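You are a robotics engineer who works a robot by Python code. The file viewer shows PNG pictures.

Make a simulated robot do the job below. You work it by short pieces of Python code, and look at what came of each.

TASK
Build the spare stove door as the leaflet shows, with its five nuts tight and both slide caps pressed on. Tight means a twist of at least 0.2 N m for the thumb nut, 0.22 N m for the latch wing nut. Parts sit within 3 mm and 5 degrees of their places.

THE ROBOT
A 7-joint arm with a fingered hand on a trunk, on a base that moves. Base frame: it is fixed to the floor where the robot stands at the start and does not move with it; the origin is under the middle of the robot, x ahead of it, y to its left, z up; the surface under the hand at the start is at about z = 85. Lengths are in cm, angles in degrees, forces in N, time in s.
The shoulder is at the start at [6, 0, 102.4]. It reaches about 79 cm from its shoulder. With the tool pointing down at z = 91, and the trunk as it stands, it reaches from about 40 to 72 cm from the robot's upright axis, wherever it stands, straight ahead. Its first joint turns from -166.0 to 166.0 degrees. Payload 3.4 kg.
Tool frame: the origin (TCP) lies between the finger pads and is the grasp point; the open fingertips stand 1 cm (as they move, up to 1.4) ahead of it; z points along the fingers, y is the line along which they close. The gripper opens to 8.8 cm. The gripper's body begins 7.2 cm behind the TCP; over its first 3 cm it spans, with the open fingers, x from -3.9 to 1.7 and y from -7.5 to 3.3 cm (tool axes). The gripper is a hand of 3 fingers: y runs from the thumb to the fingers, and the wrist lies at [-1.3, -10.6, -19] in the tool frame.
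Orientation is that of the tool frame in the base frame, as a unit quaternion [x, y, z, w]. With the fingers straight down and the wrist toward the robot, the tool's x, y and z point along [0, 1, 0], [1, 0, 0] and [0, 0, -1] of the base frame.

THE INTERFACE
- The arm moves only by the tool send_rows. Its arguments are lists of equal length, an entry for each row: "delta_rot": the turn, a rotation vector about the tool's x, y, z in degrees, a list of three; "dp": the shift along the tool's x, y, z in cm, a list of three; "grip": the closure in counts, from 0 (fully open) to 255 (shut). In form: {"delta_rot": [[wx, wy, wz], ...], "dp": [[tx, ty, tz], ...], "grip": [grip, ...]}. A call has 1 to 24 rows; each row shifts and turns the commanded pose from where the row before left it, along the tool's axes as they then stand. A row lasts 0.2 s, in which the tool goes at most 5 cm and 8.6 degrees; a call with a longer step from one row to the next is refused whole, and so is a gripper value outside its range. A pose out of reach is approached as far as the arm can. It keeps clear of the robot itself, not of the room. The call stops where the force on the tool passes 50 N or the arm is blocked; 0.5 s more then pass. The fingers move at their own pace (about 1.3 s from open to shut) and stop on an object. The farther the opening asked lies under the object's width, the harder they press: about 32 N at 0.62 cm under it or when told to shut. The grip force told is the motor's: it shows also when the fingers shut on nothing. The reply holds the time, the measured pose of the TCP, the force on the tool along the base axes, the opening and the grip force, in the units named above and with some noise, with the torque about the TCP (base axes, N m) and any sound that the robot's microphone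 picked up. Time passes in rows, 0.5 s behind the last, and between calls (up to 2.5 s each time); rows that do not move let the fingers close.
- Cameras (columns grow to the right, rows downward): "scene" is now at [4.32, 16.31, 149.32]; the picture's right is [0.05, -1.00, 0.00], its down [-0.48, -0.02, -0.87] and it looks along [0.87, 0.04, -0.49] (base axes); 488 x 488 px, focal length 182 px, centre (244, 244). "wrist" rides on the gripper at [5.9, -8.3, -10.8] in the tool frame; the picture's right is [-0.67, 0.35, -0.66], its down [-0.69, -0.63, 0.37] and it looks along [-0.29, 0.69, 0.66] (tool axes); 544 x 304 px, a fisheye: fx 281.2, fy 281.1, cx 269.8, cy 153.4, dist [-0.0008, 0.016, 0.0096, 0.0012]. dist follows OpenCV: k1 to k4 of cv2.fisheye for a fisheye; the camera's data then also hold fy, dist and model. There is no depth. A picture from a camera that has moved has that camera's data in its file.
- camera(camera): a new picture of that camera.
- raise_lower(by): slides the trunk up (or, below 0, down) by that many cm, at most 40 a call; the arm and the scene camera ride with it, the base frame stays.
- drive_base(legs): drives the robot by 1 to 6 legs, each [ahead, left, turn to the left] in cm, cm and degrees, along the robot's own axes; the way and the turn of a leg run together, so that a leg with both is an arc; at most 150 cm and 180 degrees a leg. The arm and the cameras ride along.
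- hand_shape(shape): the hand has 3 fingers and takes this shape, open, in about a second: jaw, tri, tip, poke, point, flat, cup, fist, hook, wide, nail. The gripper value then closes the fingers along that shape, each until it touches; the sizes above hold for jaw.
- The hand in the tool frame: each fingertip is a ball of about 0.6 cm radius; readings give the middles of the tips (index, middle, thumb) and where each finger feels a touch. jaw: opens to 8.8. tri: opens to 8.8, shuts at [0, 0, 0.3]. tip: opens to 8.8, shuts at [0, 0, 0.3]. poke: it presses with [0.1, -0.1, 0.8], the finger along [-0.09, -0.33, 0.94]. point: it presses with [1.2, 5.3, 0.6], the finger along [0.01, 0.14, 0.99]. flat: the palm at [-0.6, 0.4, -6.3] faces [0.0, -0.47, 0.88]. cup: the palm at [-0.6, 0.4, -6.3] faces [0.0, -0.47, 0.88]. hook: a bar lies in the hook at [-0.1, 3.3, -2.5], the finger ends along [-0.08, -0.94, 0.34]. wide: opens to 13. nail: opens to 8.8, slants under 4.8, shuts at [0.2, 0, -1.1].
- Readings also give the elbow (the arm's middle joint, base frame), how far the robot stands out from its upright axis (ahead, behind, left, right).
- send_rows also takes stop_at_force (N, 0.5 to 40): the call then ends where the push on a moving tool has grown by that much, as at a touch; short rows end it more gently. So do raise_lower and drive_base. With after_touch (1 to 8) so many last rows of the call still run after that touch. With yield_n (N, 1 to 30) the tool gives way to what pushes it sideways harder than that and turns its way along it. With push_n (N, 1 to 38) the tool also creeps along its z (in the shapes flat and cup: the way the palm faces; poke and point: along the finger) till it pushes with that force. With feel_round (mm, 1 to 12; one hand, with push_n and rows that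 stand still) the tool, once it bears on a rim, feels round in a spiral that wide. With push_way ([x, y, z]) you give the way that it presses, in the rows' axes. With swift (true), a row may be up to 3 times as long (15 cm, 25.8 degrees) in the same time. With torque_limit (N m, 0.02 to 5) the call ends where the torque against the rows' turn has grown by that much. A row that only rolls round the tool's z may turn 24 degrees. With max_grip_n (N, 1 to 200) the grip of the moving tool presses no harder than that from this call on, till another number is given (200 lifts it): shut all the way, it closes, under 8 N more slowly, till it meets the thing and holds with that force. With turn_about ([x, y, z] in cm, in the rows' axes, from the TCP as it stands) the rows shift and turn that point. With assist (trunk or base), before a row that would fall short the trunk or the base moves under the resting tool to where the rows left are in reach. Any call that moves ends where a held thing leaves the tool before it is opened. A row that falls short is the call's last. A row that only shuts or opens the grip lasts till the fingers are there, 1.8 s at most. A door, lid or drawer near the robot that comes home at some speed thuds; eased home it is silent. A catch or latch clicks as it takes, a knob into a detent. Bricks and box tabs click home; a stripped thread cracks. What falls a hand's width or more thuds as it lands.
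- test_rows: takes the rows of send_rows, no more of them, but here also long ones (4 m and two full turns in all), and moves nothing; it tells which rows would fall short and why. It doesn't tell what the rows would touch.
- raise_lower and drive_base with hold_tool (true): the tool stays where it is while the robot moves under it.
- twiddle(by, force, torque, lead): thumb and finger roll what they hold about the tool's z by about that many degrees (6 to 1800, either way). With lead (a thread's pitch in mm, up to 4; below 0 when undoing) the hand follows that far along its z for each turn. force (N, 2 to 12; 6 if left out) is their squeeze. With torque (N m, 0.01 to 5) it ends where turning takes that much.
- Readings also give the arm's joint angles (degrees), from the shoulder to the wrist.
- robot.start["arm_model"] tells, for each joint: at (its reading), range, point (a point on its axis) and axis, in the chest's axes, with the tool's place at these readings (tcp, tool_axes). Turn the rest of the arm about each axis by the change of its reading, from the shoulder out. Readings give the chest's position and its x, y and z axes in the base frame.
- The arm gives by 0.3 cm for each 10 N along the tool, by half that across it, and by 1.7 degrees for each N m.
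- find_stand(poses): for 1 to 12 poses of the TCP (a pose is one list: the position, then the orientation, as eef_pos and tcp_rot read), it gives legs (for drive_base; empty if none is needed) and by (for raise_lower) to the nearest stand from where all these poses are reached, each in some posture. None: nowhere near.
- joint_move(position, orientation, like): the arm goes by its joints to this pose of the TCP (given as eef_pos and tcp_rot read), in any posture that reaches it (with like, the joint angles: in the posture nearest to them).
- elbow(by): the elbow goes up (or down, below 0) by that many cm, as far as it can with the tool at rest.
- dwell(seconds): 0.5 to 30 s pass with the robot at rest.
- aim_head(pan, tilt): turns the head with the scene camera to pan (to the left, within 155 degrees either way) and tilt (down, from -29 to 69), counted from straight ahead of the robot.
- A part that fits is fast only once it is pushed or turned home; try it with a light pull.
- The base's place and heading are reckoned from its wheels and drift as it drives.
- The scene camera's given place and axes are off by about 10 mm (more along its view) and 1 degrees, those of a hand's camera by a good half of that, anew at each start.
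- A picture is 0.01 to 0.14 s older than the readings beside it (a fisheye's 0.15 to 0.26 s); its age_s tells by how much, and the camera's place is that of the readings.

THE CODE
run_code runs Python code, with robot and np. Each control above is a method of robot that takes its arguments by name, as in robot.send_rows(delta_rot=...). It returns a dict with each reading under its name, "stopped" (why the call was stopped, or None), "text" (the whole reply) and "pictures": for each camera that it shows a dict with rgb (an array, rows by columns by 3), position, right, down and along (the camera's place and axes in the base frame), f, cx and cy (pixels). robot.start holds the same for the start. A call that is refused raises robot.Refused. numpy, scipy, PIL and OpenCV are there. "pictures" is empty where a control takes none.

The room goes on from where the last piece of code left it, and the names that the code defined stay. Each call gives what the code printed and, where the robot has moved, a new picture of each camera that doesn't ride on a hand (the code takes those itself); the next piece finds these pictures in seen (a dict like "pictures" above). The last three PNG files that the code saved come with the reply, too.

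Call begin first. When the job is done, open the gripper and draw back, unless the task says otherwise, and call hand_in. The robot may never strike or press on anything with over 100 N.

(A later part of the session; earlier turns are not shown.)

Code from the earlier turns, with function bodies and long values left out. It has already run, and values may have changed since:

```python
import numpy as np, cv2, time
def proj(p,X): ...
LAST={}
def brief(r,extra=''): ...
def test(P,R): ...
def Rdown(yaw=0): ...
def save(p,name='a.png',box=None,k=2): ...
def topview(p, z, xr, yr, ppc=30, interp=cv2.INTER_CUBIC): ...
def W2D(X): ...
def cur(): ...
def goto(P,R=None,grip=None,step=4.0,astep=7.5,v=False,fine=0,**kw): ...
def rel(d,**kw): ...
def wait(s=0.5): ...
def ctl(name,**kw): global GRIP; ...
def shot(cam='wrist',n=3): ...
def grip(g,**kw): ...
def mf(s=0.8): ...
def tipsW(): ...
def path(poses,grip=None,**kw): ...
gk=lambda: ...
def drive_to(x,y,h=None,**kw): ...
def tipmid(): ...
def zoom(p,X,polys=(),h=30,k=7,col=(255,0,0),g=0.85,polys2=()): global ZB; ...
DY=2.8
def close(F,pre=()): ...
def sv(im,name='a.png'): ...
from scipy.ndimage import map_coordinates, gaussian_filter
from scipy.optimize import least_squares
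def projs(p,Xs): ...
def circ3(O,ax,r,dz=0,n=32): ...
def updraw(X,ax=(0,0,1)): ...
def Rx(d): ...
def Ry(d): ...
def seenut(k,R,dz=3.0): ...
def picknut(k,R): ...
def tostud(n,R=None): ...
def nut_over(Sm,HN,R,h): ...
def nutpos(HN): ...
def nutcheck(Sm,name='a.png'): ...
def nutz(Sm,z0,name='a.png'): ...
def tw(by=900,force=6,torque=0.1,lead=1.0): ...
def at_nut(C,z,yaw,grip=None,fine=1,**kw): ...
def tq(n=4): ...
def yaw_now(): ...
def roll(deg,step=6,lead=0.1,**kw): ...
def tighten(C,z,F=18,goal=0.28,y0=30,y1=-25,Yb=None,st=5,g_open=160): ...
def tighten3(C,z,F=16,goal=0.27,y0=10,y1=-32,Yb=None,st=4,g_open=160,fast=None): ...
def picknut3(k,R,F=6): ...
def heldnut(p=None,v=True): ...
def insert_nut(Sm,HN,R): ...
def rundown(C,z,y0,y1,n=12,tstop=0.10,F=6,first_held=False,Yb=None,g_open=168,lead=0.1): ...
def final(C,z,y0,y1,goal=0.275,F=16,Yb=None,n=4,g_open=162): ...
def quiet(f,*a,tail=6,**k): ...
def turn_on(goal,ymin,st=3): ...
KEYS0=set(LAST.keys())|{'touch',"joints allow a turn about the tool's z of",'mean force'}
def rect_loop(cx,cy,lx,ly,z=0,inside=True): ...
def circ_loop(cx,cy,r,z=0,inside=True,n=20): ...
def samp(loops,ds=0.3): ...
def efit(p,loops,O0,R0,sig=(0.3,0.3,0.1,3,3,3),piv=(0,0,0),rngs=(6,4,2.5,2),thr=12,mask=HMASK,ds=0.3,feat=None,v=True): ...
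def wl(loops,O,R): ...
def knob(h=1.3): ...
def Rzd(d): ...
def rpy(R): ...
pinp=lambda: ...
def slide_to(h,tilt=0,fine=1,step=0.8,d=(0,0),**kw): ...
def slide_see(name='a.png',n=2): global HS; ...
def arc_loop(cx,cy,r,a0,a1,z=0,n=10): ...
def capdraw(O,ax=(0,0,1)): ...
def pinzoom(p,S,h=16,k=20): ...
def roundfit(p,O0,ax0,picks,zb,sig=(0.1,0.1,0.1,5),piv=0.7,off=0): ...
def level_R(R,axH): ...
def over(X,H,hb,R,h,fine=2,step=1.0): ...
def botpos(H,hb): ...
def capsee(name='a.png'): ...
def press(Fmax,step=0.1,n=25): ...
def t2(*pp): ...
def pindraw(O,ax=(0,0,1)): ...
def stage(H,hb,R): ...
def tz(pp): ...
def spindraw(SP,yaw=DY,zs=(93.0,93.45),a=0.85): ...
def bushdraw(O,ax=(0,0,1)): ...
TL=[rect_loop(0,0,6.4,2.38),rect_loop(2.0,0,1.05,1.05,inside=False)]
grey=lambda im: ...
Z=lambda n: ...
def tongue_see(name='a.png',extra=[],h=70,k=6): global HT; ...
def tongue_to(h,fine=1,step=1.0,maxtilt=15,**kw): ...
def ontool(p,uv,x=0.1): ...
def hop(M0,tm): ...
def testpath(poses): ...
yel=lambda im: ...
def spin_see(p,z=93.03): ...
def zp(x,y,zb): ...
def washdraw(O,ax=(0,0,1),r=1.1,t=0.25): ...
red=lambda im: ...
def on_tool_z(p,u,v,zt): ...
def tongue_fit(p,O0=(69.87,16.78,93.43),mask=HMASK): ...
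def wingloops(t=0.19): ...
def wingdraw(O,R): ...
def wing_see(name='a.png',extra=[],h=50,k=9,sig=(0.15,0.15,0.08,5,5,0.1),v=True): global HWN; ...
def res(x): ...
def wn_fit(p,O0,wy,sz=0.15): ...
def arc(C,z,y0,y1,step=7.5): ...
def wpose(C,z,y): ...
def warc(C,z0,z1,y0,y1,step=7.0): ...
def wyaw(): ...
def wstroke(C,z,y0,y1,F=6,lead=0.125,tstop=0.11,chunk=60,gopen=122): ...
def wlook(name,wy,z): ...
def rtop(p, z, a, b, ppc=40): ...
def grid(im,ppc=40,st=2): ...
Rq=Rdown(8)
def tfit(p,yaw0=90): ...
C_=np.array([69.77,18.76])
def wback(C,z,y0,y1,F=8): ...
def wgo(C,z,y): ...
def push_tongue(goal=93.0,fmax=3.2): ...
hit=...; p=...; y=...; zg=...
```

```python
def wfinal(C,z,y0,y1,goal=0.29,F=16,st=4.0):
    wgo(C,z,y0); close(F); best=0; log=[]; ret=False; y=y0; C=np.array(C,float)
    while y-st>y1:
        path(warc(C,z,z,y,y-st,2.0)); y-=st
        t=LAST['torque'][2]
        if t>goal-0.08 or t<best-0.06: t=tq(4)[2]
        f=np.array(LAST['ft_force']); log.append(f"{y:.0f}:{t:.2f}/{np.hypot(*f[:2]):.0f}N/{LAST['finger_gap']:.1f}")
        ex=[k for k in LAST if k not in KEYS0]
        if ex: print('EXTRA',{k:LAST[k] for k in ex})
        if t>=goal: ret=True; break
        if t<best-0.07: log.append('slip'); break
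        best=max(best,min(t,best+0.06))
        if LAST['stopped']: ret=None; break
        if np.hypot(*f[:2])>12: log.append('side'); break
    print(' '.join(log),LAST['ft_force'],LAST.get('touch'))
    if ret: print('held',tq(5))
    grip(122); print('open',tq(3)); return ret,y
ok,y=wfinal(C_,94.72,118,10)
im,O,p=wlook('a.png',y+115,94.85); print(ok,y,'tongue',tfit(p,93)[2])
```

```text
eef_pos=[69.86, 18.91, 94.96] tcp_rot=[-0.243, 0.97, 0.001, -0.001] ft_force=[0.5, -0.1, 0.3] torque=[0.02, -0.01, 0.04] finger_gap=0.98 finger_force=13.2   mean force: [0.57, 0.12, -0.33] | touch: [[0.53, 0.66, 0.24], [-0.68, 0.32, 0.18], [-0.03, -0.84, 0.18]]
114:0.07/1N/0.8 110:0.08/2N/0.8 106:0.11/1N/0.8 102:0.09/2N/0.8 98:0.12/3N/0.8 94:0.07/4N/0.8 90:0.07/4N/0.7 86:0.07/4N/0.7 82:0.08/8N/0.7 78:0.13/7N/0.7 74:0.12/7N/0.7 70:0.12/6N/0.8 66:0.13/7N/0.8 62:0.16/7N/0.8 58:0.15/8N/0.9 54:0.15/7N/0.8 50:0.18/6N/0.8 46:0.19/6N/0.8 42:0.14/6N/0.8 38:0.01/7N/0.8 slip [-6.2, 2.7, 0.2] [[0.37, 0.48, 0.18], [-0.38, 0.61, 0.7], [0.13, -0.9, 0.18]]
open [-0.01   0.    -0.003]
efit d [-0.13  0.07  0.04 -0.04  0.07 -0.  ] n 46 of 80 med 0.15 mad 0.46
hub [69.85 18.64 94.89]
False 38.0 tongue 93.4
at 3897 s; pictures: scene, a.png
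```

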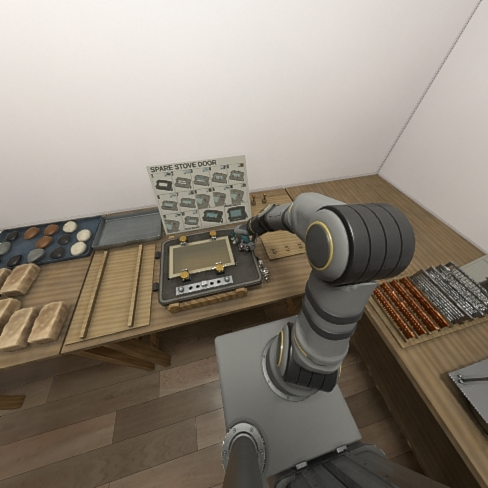

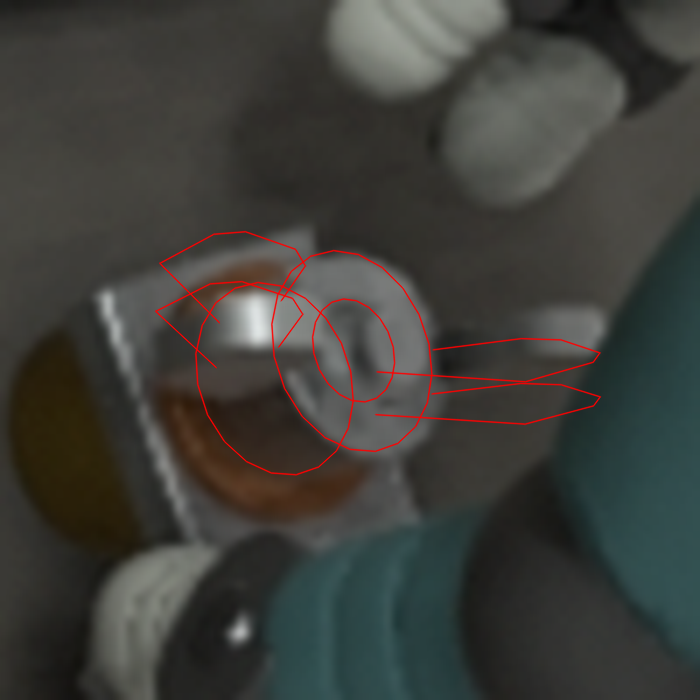

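```python
goto(cur()[0]+[0,0,3.5],step=1.2)
ctl('hand_shape',shape='tip'); grip(197); print(LAST['fingertips'],LAST['finger_gap']); TIPm=tipmid().copy(); 
grip(122); HCc=TIPm.copy(); print(HCc)
wgo(C_,98.2,120); print(testpath(warc(C_,98.2,95.2,120,205,7)))
p=shot('wrist',4); O1,R1,yw=tfit(p,93); hc=O1+R1@[2,0,0]; print(yw,hc.round(2))
O,R_=wn_fit(p,[hc[0],hc[1],94.85],170,sz=0.05); print(O.round(2)); sv(zoom(p,O,wingdraw(O,R_),h=40,k=10),'a.png')
sv(grid(np.asarray(topview(p,O[2]+0.93,(O[0]-3,O[0]+3),(O[1]-3,O[1]+3),ppc=100)),100,1),'b.png')
```

```text
[[0.09, 1.34, 0.29], [-0.84, -0.21, -4.0], [-0.01, -1.53, 0.16]] 1.85
[ 0.04  -0.095  0.225]
every row is in reach
fingertips at the last pose, as now bent (base frame): [[67.1, 17.6, 95.1], [69.6, 19.7, 99.3], [72.3, 20.1, 95.1]]
92.77 [69.77 18.67 93.43]
efit d [-0.01  0.04 -0.02  0.01  0.12 -0.  ] n 72 of 80 med -0.34 mad 0.34
[69.77 18.63 94.83]
at 3906 s; pictures: scene, a.png, b.png
```

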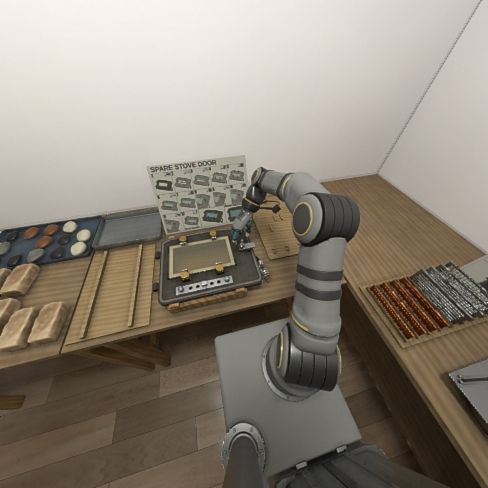

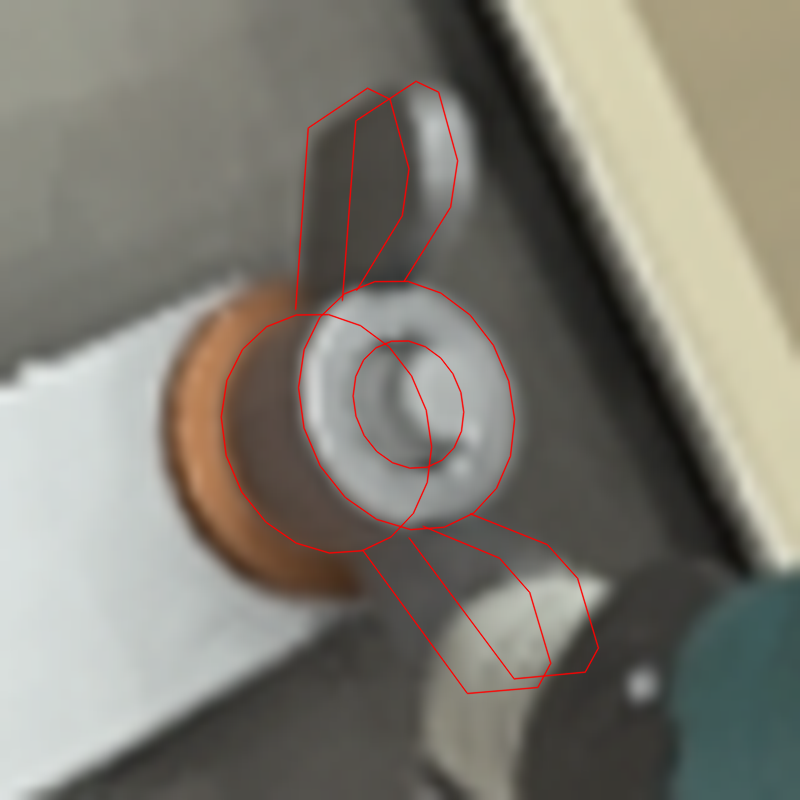

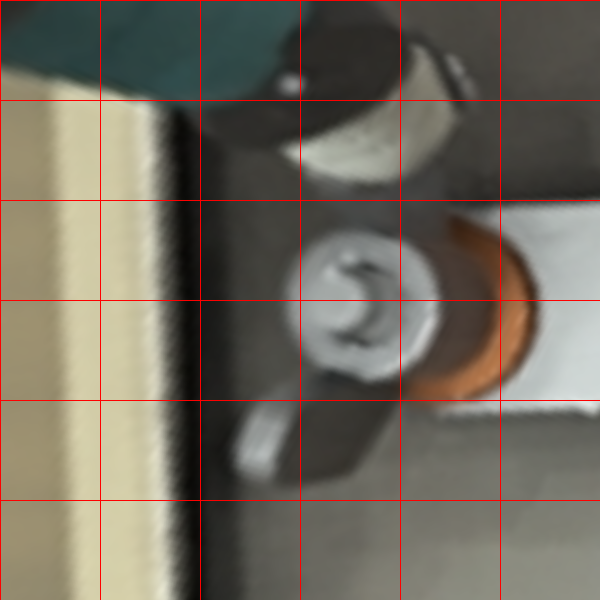

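```python
wgo(C_,98.2,202); goto(*wpose(C_,95.15,202),step=0.8,fine=2)
p=shot('wrist',3); O1,R1,yw=tfit(p,93); hc=O1+R1@[2,0,0]; print(yw,hc.round(2))
grip(193); wait(0.5); print(LAST['fingertips'],LAST['finger_gap'],LAST.get('touch'),LAST['ft_force'],tq(3))
p=shot('wrist',3); sv(zoom(p,[C_[0],C_[1],95],wingdraw(np.array([hc[0],hc[1],94.85]),Rzd(165)),h=50,k=8),'a.png')
```

```text
92.4 [69.83 18.82 93.43]
[[0.02, 1.71, 0.46], [-0.64, -0.29, -3.99], [0.0, -1.77, 0.25]] 2.07 None [0.0, 0.1, 0.6] [0.007 0.013 0.007]
at 3918 s; pictures: scene, a.png
```

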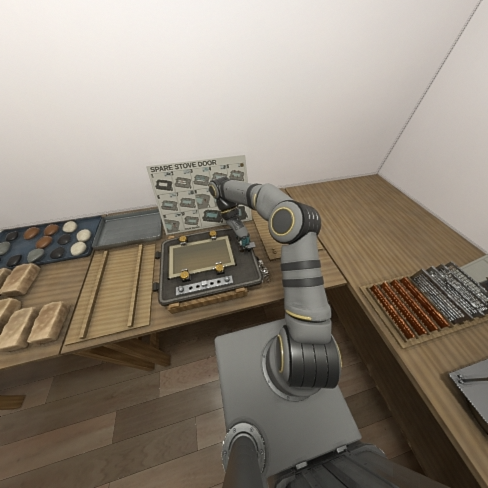

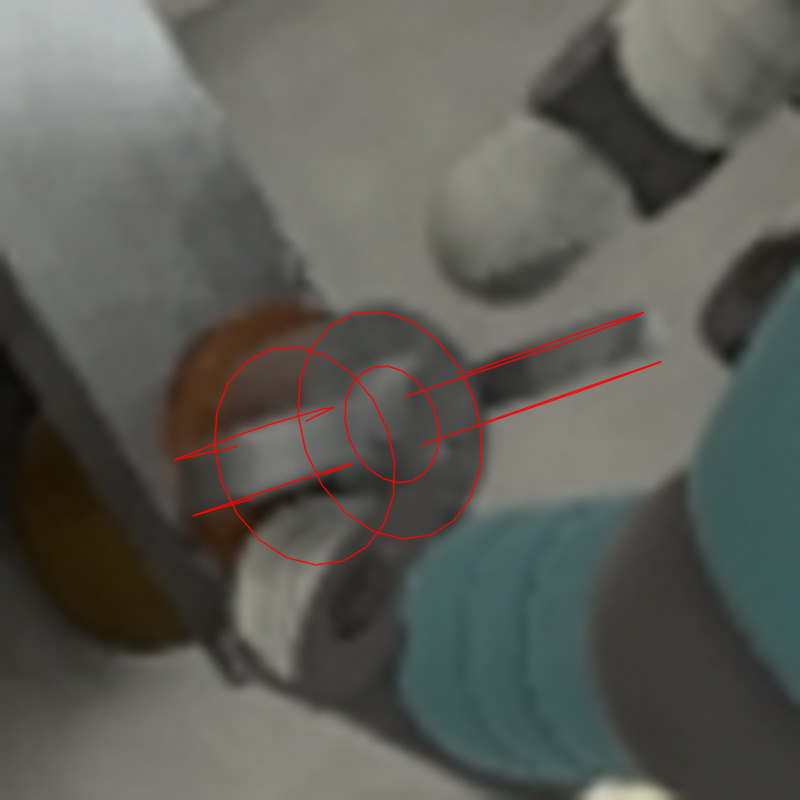

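```python
grip(199,max_grip_n=25); wait(0.5); print(LAST['fingertips'],LAST['finger_gap'])
HCc=np.array([0.01,-0.03,0.33]); Cw=np.array([69.82,18.80])
def wpush(C,z,y0,y1,goal=0.285,st=3.0):
    goto(*wpose(C,z,y0),fine=1,step=0.3); best=0; log=[]; ret=False; y=y0; C=np.array(C,float)
    while y-st>y1:
        path(warc(C,z,z,y,y-st,1.5)); y-=st
        t=LAST['torque'][2]
        if t>goal-0.08 or t<best-0.06: t=tq(4)[2]
        f=np.array(LAST.get('mean force',LAST['ft_force'])); log.append(f"{y:.0f}:{t:.2f}/{np.hypot(*f[:2]):.0f}N/{LAST['finger_gap']:.1f}")
        ex=[k for k in LAST if k not in KEYS0]
        if ex: print('EXTRA',{k:LAST[k] for k in ex})
        if t>=goal: ret=True; break
        if t<best-0.07: log.append('slip'); break
        best=max(best,min(t,best+0.06))
        if LAST['stopped']: ret=None; break
        if np.hypot(*f[:2])>2.0: C=C+np.clip(f[:2]*0.012,-0.04,0.04)
        if np.hypot(*f[:2])>10: log.append('side'); break
    print(' '.join(log),LAST['ft_force'],LAST.get('touch'),LAST['fingertips'],C)
    if ret: print('held',tq(5))
    return ret,y,C
ok,y,Cw2=wpush(Cw,95.15,201,110)
p=shot('wrist',3); sv(zoom(p,[C_[0],C_[1],95],[],h=50,k=8),'a.png'); print(ok,y)
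```

```text
[[-0.1, 1.59, 0.41], [-0.64, -0.29, -3.99], [0.03, -1.62, 0.27]] 1.82
198:-0.01/1N/1.8 195:0.00/1N/1.8 192:0.05/1N/2.0 189:0.03/2N/2.0 186:0.10/3N/2.0 183:0.14/4N/1.7 180:0.17/5N/1.9 177:0.22/3N/1.9 174:0.20/4N/1.6 171:0.23/5N/1.6 168:0.24/2N/1.6 165:0.26/4N/1.6 162:0.28/2N/1.6 159:0.29/3N/1.6 [-2.6, -0.8, 0.6] [[-0.2, 1.36, 0.67], None, [-0.22, -1.71, -0.16]] [[0.22, 1.52, 0.39], [-0.66, -0.34, -4.06], [-0.71, -1.45, 0.21]] [69.692 18.493]
held [-0.086  0.026  0.282]
True 159.0
at 3949 s; pictures: scene, a.png
```

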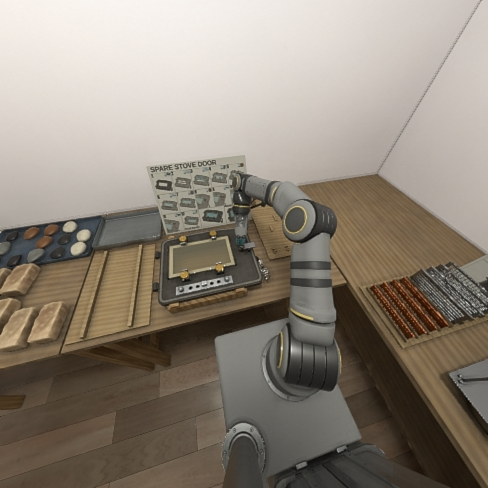

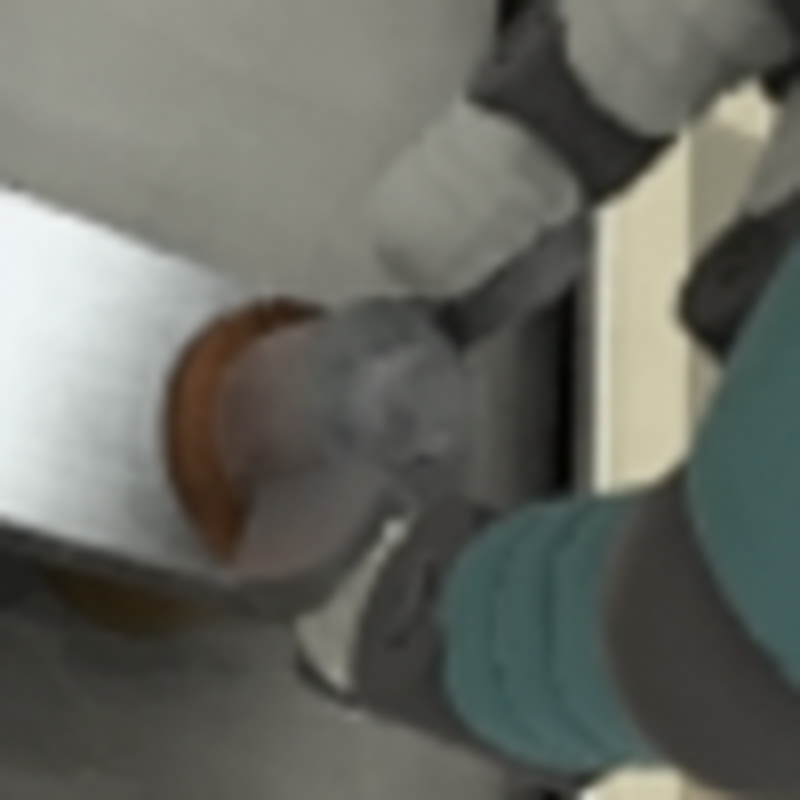

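```python
path(warc(Cw2,95.15,95.15,159,177,4)); print(tq(3)); grip(122); rel([0,0,3.3],step=1.1)
wgo(C_,98.5,80); r=goto([73.5,19,98.2],Rdown(75),step=2,fine=1)
p=shot('wrist',4); O1,R1,yw=tfit(p,93); hc=O1+R1@[2,0,0]; print(yw,hc.round(2))
sv(grid(rtop(p,93.43,(-4,4),(-24,-13),100),100,1),'a.png')
sv(grid(np.asarray(topview(p,95.73,(hc[0]-3,hc[0]+3),(hc[1]-3,hc[1]+3),ppc=100)),100,1),'b.png')
```

```text
[-0.01  -0.023  0.02 ]
92.85 [69.76 18.79 93.45]
at 3961 s; pictures: scene, a.png, b.png
```

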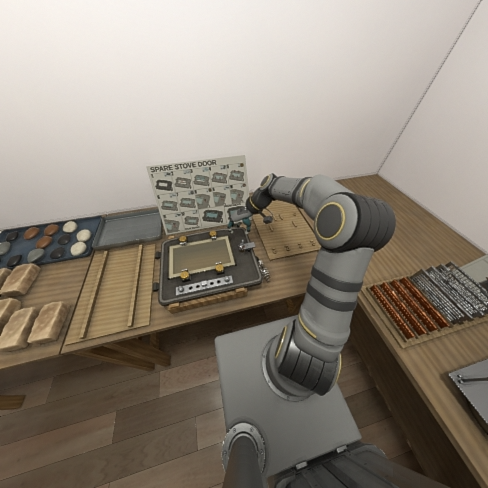

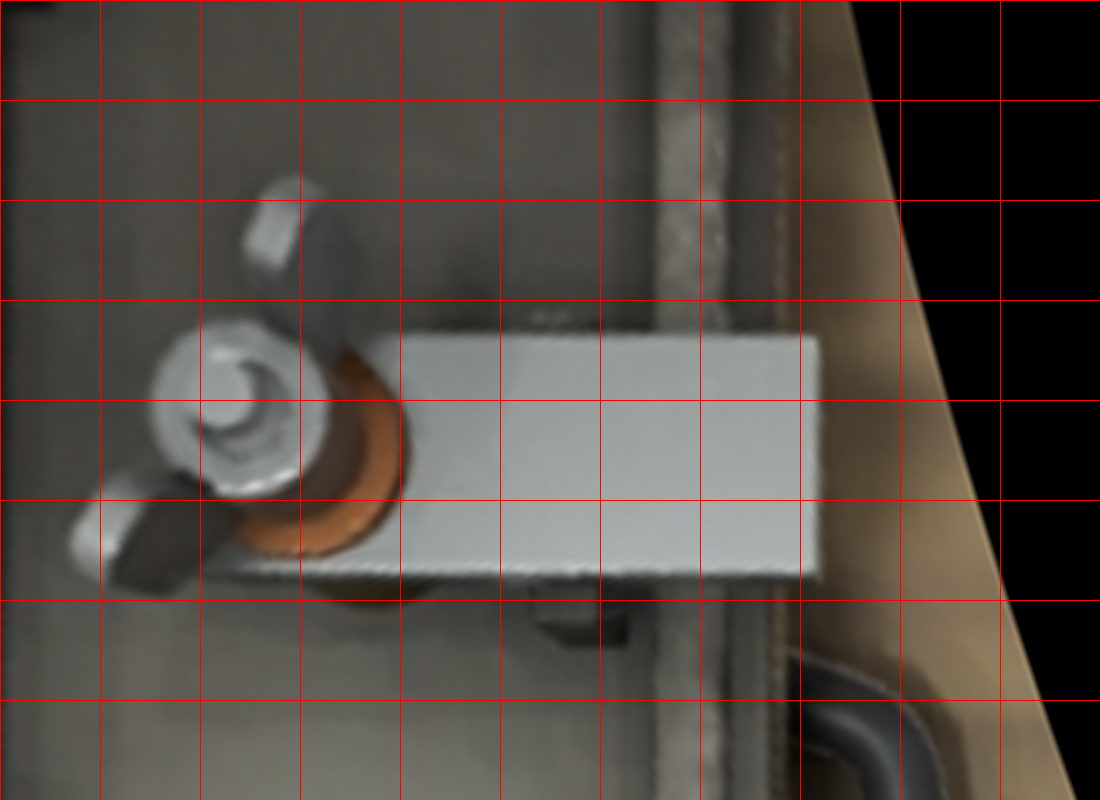

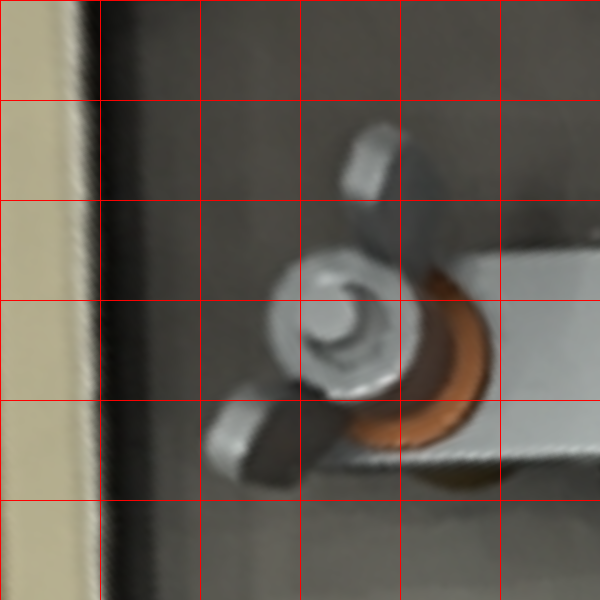

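```python
goto(*wpose(C_,98.4,80),step=2); wgo(C_,98.4,190); goto(*wpose(Cw,95.15,190),step=0.8,fine=2)
grip(199,max_grip_n=25); b0=tq(5); print('bias',b0)
ok,y,Cw2=wpush(Cw,95.15,189,115,goal=0.32)
p=shot('wrist',3); sv(zoom(p,[C_[0],C_[1],95],[],h=50,k=8),'a.png'); print(ok,y)
path(warc(Cw2,95.15,95.15,y,y+24,4)); print(tq(3)); grip(122); print(tq(4)); rel([0,0,3.3],step=1.1)
wgo(C_,98.5,80); r=goto([73.5,19,98.2],Rdown(75),step=2,fine=1)
p=shot('wrist',4); O1,R1,yw=tfit(p,93); hc=O1+R1@[2,0,0]; print(yw,hc.round(2))
sv(grid(np.asarray(topview(p,95.73,(hc[0]-3,hc[0]+3),(hc[1]-3,hc[1]+3),ppc=100)),100,1),'b.png')
```

```text
bias [ 0.002  0.008 -0.006]
goto eef_pos=[69.63, 18.8, 95.41] tcp_rot=[0.766, -0.643, -0.001, 0.001] ft_force=[-0.3, -0.5, -0.5] torque=[0.04, 0.01, 0.0] finger_gap=2.02 finger_force=0.1 STOP: stopped in row 1: the held thing left the tool; the commanded pose is now the measured one joints allow a turn about the tool's z of: [170.0, -20.0] | stopped in row 1: the held thing left the tool; the commanded pose is now the measured one
186:0.02/0N/2.0 183:0.01/1N/2.0 180:0.04/1N/2.0 177:0.05/2N/2.0 174:0.13/3N/1.9 171:0.21/5N/2.0 168:0.30/1N/1.9 165:0.32/1N/1.9 [1.0, -2.0, 1.4] [[-0.44, 1.47, 0.65], None, [0.38, -1.47, 0.19]] [[0.02, 1.56, 0.35], [-0.66, -0.28, -4.02], [0.01, -1.66, 0.24]] [69.773 18.729]
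held [-0.048  0.024  0.322]
True 165.0
[ 0.01   0.    -0.003]
[-0.018  0.003 -0.02 ]
92.23 [69.71 18.74 93.44]
at 4003 s; pictures: scene, a.png, b.png
```

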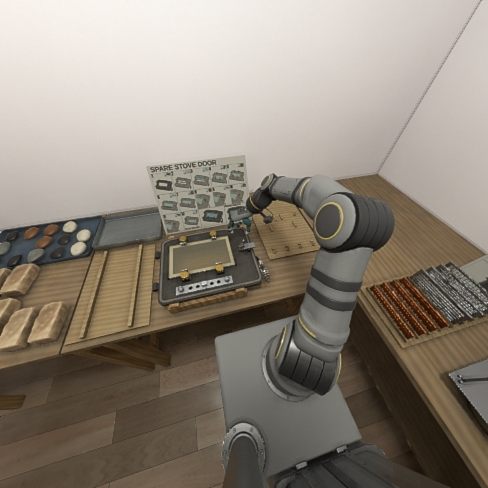

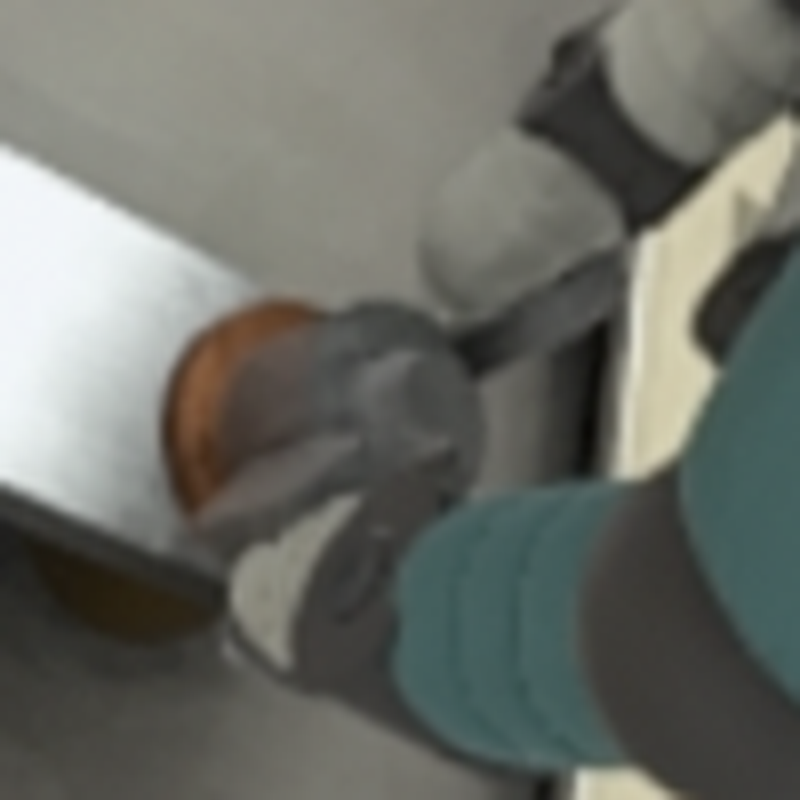

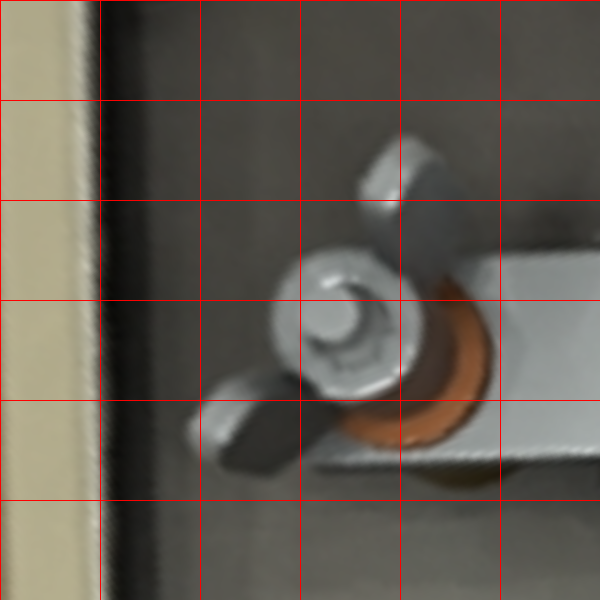

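```python
r=goto([72,20,102],Rdown(60),step=2.5)
r=drive_to(24,30); brief(r)
KV=[]
for P_,R_ in [([66,53,98.5],Rdown(60)),([65,56,95.5],Rdown(20))]:
    t=test(P_,R_); print(t[:80])
    if 'every row' in t:
        r=goto([P_[0],P_[1],101],R_,step=3); r=goto(P_,R_,step=2.5,fine=1); brief(r); p=shot('wrist',4); KV.append(p)
save(KV[0],'a.png'); save(KV[1],'b.png')
```

```text
base [23.66, 29.99, 2.9] None
 eef_pos=[71.72, 37.0, 102.02] tcp_rot=[0.257, 0.966, 0.001, 0.0] ft_force=[0.9, -0.1, -1.0] torque=[-0.03, 0.02, 0.0] finger_gap=4.39 finger_force=0.1   
every row is in reach
fingertips at the last pose, as now bent (base frame): [[6
 eef_pos=[66.02, 53.05, 98.44] tcp_rot=[0.258, 0.966, 0.001, -0.001] ft_force=[-0.2, -0.9, -0.2] torque=[0.01, 0.0, -0.01] finger_gap=4.39 finger_force=0.0   joints allow a turn about the tool's z of: [20.0, -150.0]
every row is in reach
fingertips at the last pose, as now bent (base frame): [[6
 eef_pos=[65.02, 56.02, 95.55] tcp_rot=[0.571, 0.821, 0.001, -0.001] ft_force=[0.2, -0.2, 0.1] torque=[0.02, 0.01, 0.05] finger_gap=4.39 finger_force=0.1   joints allow a turn about the tool's z of: [150.0, 0.0]
at 4014 s; pictures: scene, a.png, b.png
```

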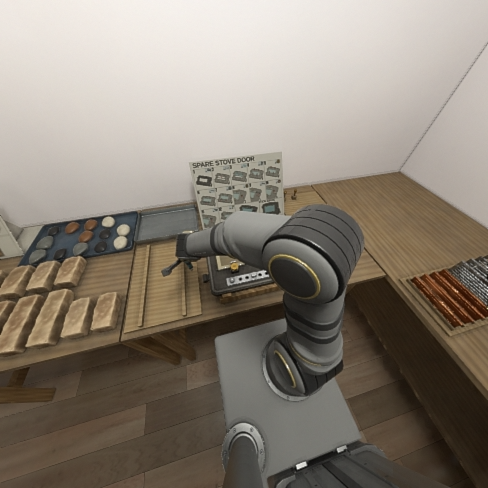

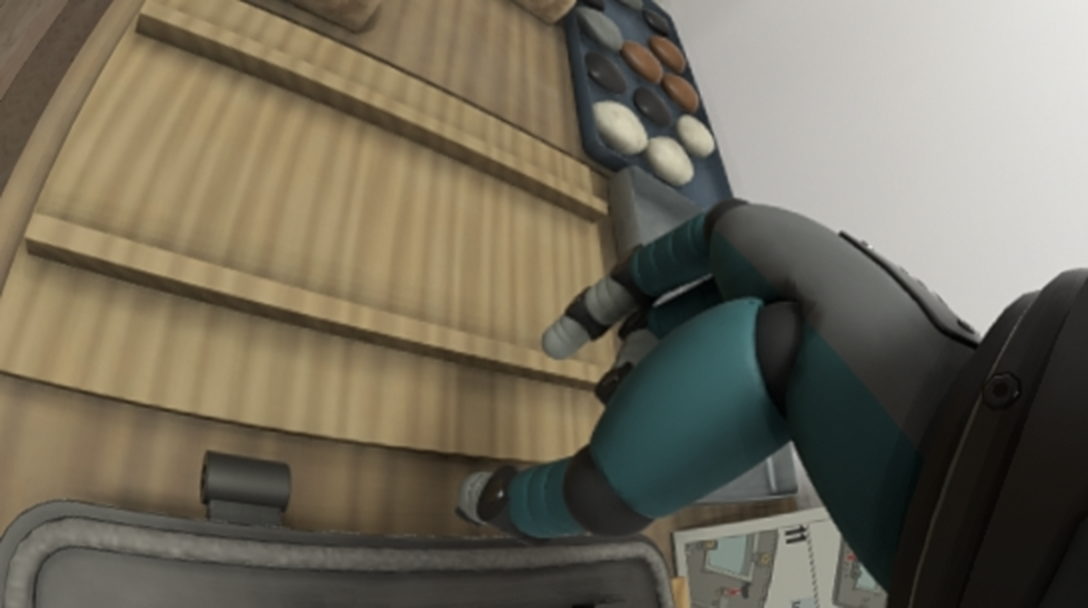

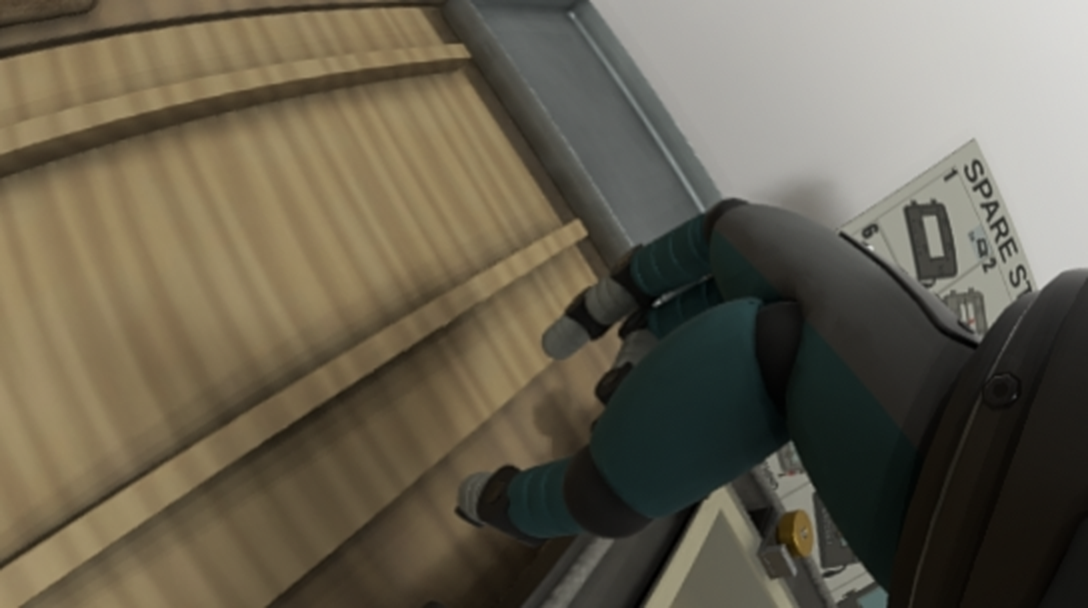

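```python
goto([66,50,101],Rdown(40),step=3); r=drive_to(26,40); 
def view(P_,R_,n=4,zs=99.5):
    P,R=cur()
    if P[2]<zs: goto([P[0],P[1],zs],R,step=3)
    y0=wyaw(); y1=np.degrees(np.arctan2(R_[1,1],R_[0,1])); y1=y1+360 if y1<-80 else y1
    if abs(y1-y0)>90: goto([(P[0]+P_[0])/2,(P[1]+P_[1])/2,max(zs,P_[2])],Rdown((y0+y1)/2),step=3)
    goto([P_[0],P_[1],max(zs,P_[2])],R_,step=3); r=goto(P_,R_,step=2.5,fine=2); print(np.round(P_,1),LAST['eef_pos'],LAST['joint angles'],'OOR' if 'out of reach' in LAST['text'] else '')
    return shot('wrist',n)
K1V=[];K2V=[]
K2V.append(view([77,49.5,96.5],Rdown(0)))
K2V.append(view([79,55,95.5],Rdown(90)))
K1V.append(view([65,54.3,95.5],Rdown(90)))
K1V.append(view([61.5,52.5,96],Rdown(190)))
K2V.append(view([75.5,53.3,96],Rdown(185)))
ims=[np.asarray(zoom(p,[74.5,51.8,90],[],h=45,k=5)) for p in K2V]; 
ims2=[np.asarray(zoom(p,[60.5,51,90],[],h=45,k=5)) for p in K1V+[KV[0]]]
sv(np.vstack([np.hstack(ims),np.hstack(ims2)]),'a.png'); save(K2V[-1],'b.png')
```

```text
base [25.74, 40.11, 2.9] None
[77.  49.5 96.5] [76.91, 49.59, 96.47] [6.8, 12.8, 18.2, 116.5, -39.9, 18.7, 47.4] 
[79.  55.  95.5] [79.02, 55.14, 95.46] [34.3, 55.4, 60.1, 77.4, -10.6, 59.1, -75.0] 
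[65.  54.3 95.5] [65.06, 54.41, 95.55] [63.6, 37.7, 78.1, 118.8, -0.9, 43.5, -77.8] 
[61.5 52.5 96. ] [61.38, 52.59, 95.94] [34.7, 56.7, 77.2, 97.1, -30.8, 101.2, -133.8] 
goto eef_pos=[72.98, 53.27, 99.51] tcp_rot=[0.742, -0.67, -0.002, 0.001] ft_force=[0.1, -0.3, -0.6] torque=[0.0, -0.02, -0.01] finger_gap=4.39 finger_force=0.0   out of reach, approached as far as the arm can: row 5 (row 5: joint 6 at its end (1 is at the shoulder); short by 2.5 cm and 1.0 degrees) | joints allow a turn about the tool's z of: [160.0, -10.0]
goto eef_pos=[74.96, 53.1, 97.06] tcp_rot=[0.738, -0.674, 0.003, -0.008] ft_force=[0.3, 0.8, 0.4] torque=[0.01, -0.01, -0.02] finger_gap=4.39 finger_force=0.1   out of reach, approached as far as the arm can: row 2 (row 2: joint 6 at its end (1 is at the shoulder); short by 1.2 cm and 1.0 degrees) | joints allow a turn about the tool's z of: [160.0, -10.0]
[75.5 53.3 96. ] [74.96, 53.1, 97.06] [-7.5, 58.5, 13.4, 42.1, -2.1, 115.1, -164.4] OOR
at 4048 s; pictures: scene, a.png, b.png
```

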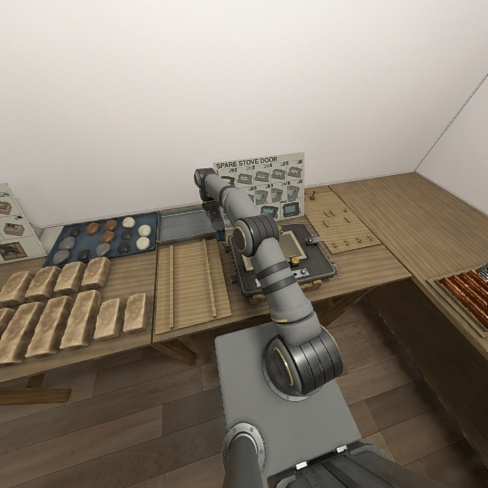

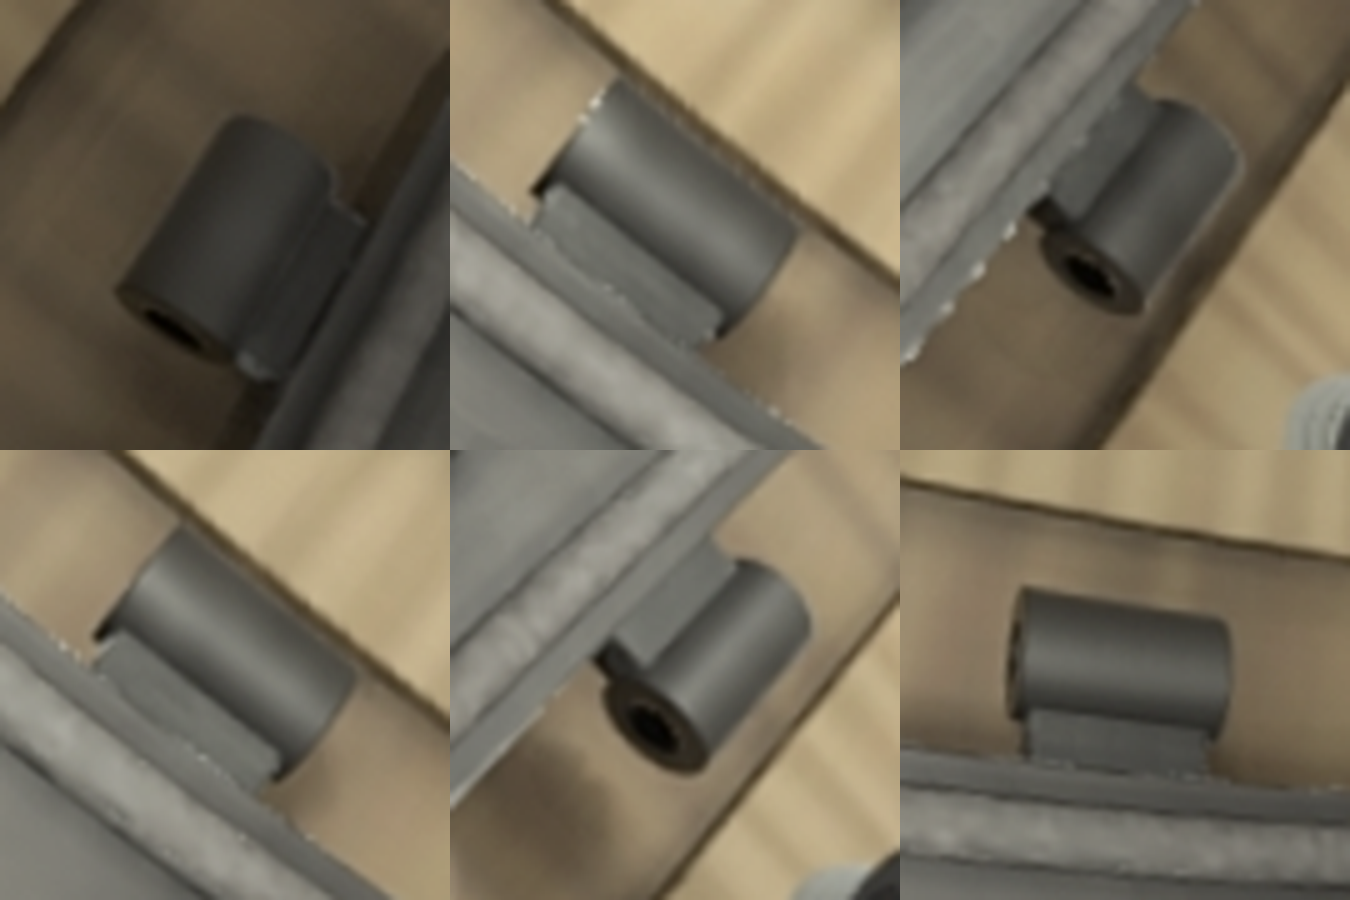

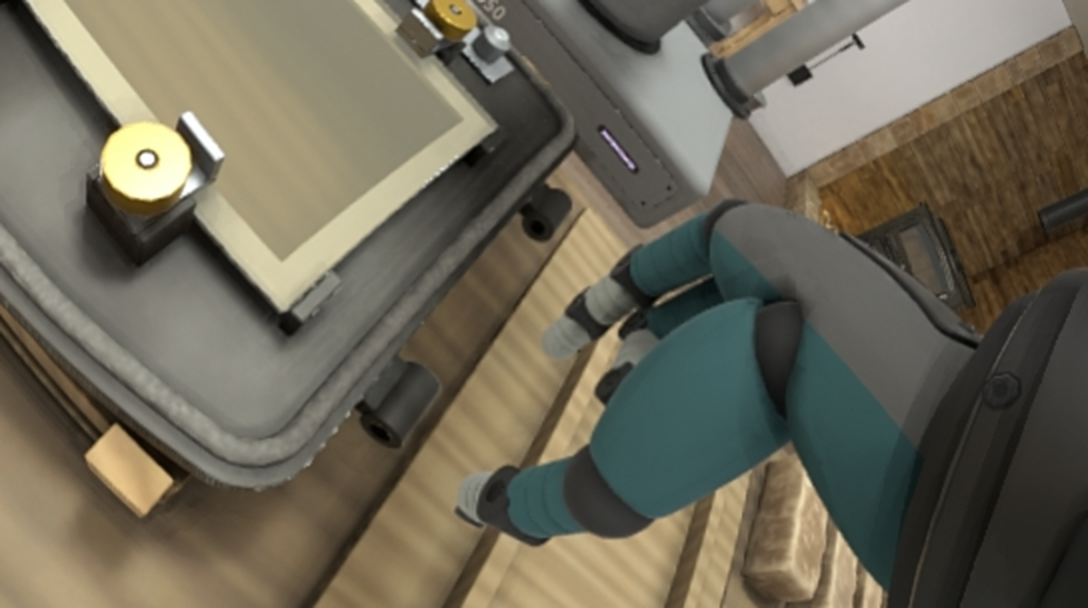

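```python
from scipy.spatial import ConvexHull
EA=Rzd(DY)[:,0]; EB=Rzd(DY)[:,1]
def cyl_pts(F,ax,L,Rr,n=40):
    # F: centre of the far face, body runs along -ax
    return np.vstack([circ3(F,ax,Rr)[:-1] if False else ring(F,ax,Rr,n),ring(F-ax*L,ax,Rr,n)])
def ring(C,ax,r,n=40):
    ax=np.array(ax,float)/np.linalg.norm(ax); u=np.cross(ax,[0,0,1.] if abs(ax[2])<0.9 else [1.,0,0]); u/=np.linalg.norm(u); v=np.cross(ax,u)
    t=np.linspace(0,2*np.pi,n,endpoint=False); return C+r*(np.cos(t)[:,None]*u+np.sin(t)[:,None]*v)
def hull2(p,X):
    q=projs(p,X); h=ConvexHull(q); return q[h.vertices],h.equations
def hull_edges(p,X,feat,rng=4,thr=6,ok=None,ds=1.5):
    q,eq=hull2(p,X); im=gaussian_filter(np.asarray(p['rgb']).astype(float),(0.5,0.5,0)); F=feat(im); out=[]
    c=q.mean(0); s=np.arange(-rng-1,rng+1.01,0.25); acc=0
    for a,b in zip(q,np.roll(q,-1,0)):
        d=np.linalg.norm(b-a); n=np.array([b[1]-a[1],a[0]-b[0]])/d; n*=np.sign(n@(a-c))
        for t in np.arange(acc,d,ds):
            m=a+(b-a)*t/d
            if not(5<m[0]<538 and 5<m[1]<298): continue
            if ok is not None and not ok(m): continue
            pp=m+s[:,None]*n; val=map_coordinates(F,[pp[:,1],pp[:,0]],order=1,mode='nearest'); g=val[:-8]-val[8:]; sm=s[4:-4]; j=np.argmax(g)
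            if g[j]>thr and 0<j<len(g)-1:
                lo=max(j-4,0);hi=min(j+5,len(g)); w=np.clip(g[lo:hi]-0.6*g[j],0,None); out.append(m+(sm[lo:hi]*w).sum()/w.sum()*n)
        acc=(acc-d)%ds
    return np.array(out).reshape(-1,2)
def hull_dist(p,X,E):
    q,eq=hull2(p,X); return (E@eq[:,:2].T+eq[:,2]).max(1)
cold=lambda im: (im[...,2]-im[...,0])/(im.sum(-1)+30)*300
def knfit(views,x0,holes=(),sig=(1,1,1,1,1),v=True):
    x=np.r_[x0,np.zeros(2*len(views))]
    for rng in (7,4,2.5):
        Es=[hull_edges(p,cyl_pts(x[:3],EA,x[3],x[4]),cold,rng,thr=8) for p in views]
        def res(x):
            r=[hull_dist(p,cyl_pts(x[:3],EA,x[3],x[4]),E-x[5+2*i:7+2*i])/0.8 for i,(p,E) in enumerate(zip(views,Es))]
            for i,uv,far in holes: r.append((proj(views[i],x[:3]-(0 if far else x[3])*EA)+x[5+2*i:7+2*i]-uv)/0.3)
            return np.r_[np.concatenate(r),x[5:]/(0.4 if len(views)>1 else 1e-3),(x[:5]-x0)/np.array(sig)]
        x=least_squares(res,x,loss='soft_l1').x
    if v: print(x[:5].round(2),x[5:].round(1),[len(E) for E in Es])
    return x[:5]
def kndraw(k): 
    cl=lambda a: np.vstack([a,a[:1]]); return [cl(ring(k[:3],EA,k[4])),cl(ring(k[:3]-EA*k[3],EA,k[4])),cl(ring(k[:3],EA,0.42))]
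def zbof(p,X,h,k): u,v=np.round(proj(p,X)).astype(int); return (u-h,v-h,k)
h2=[(2,zp(190,275,zbof(K2V[2],[74.5,51.8,90],45,5)),True),(0,zp(172,328,zbof(K2V[0],[74.5,51.8,90],45,5)),False)]
h1=[(1,zp(203,275,zbof(K1V[1],[60.5,51,90],45,5)),True)]
K1A=K1V+[KV[0]]
KN2=knfit(K2V,np.array([76,51.9,90,3.0,0.9]),h2); KN1=knfit(K1A,np.array([62,51.2,90,3.0,0.9]),h1)
print(W2D(KN1[:3]) if callable(W2D) else '', W2D(KN2[:3]) if callable(W2D) else '')
ims=[np.asarray(zoom(p,[74.5,51.8,90],kndraw(KN2),h=45,k=5)) for p in K2V]; ims2=[np.asarray(zoom(p,[60.5,51,90],kndraw(KN1),h=45,k=5)) for p in K1A]
sv(np.vstack([np.hstack(ims),np.hstack(ims2)]),'a.png')
```

```text
[75.56 51.82 90.64  2.64  0.83] [ 0.2  0.1  0.  -0.6 -0.2  0.1] [33, 61, 42]
[61.55 51.16 90.73  2.6   0.8 ] [ 0.2  0.   0.4  0.3 -0.6  1.8] [65, 51, 48]
[-7.17 16.76 90.73] [ 6.85 16.73 90.64]
at 4048 s; pictures: a.png
```

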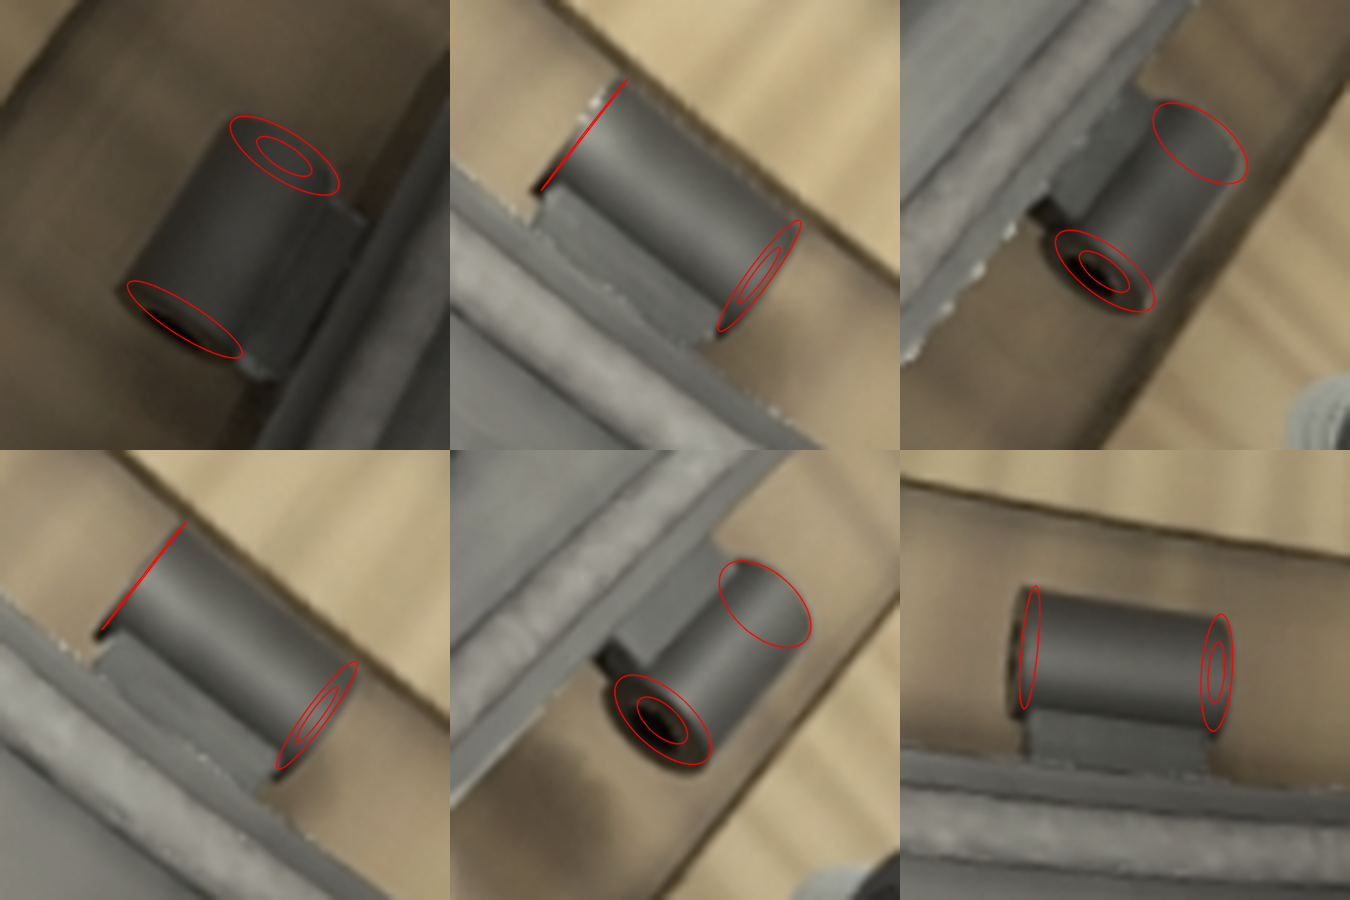

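```python
dark=lambda im: -np.log(im[...,0]*1.5-im[...,2]*0.5+8)*100
def knfit(views,x0,holes=(),sig=(1,1,1,1,1),v=True,mask=None,rngs=(5,3,2.5)):
    x=np.r_[x0,np.zeros(2*len(views))]
    for rng in rngs:
        Es=[]
        for p in views:
            X=cyl_pts(x[:3],EA,x[3],x[4]); E=hull_edges(p,X,dark,rng,thr=14,ds=1.0)
            q,eq=hull2(p,X); j=(E@eq[:,:2].T+eq[:,2]).argmax(1); o=np.round(E+3*eq[j,:2]).astype(int); c=np.asarray(p['rgb']).astype(float)[o[:,1],o[:,0]]
            good=((c[:,0]-c[:,2])/(c.sum(1)+1)>0.075)&(c[:,0]>55)
            if mask is not None: good&=~mask(p,E)
            Es.append(E[good])
        def res(x):
            r=[hull_dist(p,cyl_pts(x[:3],EA,x[3],x[4]),E-x[5+2*i:7+2*i])/0.8 for i,(p,E) in enumerate(zip(views,Es))]
            for i,uv,far in holes: r.append((proj(views[i],x[:3]-(0 if far else x[3])*EA)+x[5+2*i:7+2*i]-uv)/0.15)
            return np.r_[np.concatenate(r),x[5:]/(0.25 if len(views)>1 else 1e-3),(x[:5]-x0)/np.array(sig)]
        x=least_squares(res,x,loss='soft_l1').x
    if v: print(x[:5].round(2),x[5:].round(1),[len(E) for E in Es])
    return x[:5]
KN2=knfit(K2V,np.array([75.6,51.9,90.4,2.8,0.88]),h2); KN1=knfit(K1A,np.array([61.6,51.2,90.4,2.8,0.88]),h1)
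print(W2D(KN1[:3]), W2D(KN2[:3]))
ims=[np.asarray(zoom(p,[74.5,51.8,90],kndraw(KN2),h=45,k=5)) for p in K2V]; ims2=[np.asarray(zoom(p,[60.5,51,90],kndraw(KN1),h=45,k=5)) for p in K1A]
sv(np.vstack([np.hstack(ims),np.hstack(ims2)]),'a.png')
sv(np.hstack([grid(rtop(K2V[0],92.25,(0,14),(11,21),60),60,1),grid(rtop(K2V[1],92.25,(0,14),(11,21),60),60,1)]),'b.png')
```

```text
[75.56 51.87 90.66  2.74  0.89] [ 0.   1.   0.8 -0.9 -1.6  0. ] [68, 106, 35]
[61.58 51.16 90.56  2.75  0.88] [ 1.8 -0.7 -0.2  0.1 -0.2  1.5] [84, 90, 98]
[-7.14 16.76 90.56] [ 6.86 16.78 90.66]
at 4048 s; pictures: a.png, b.png
```

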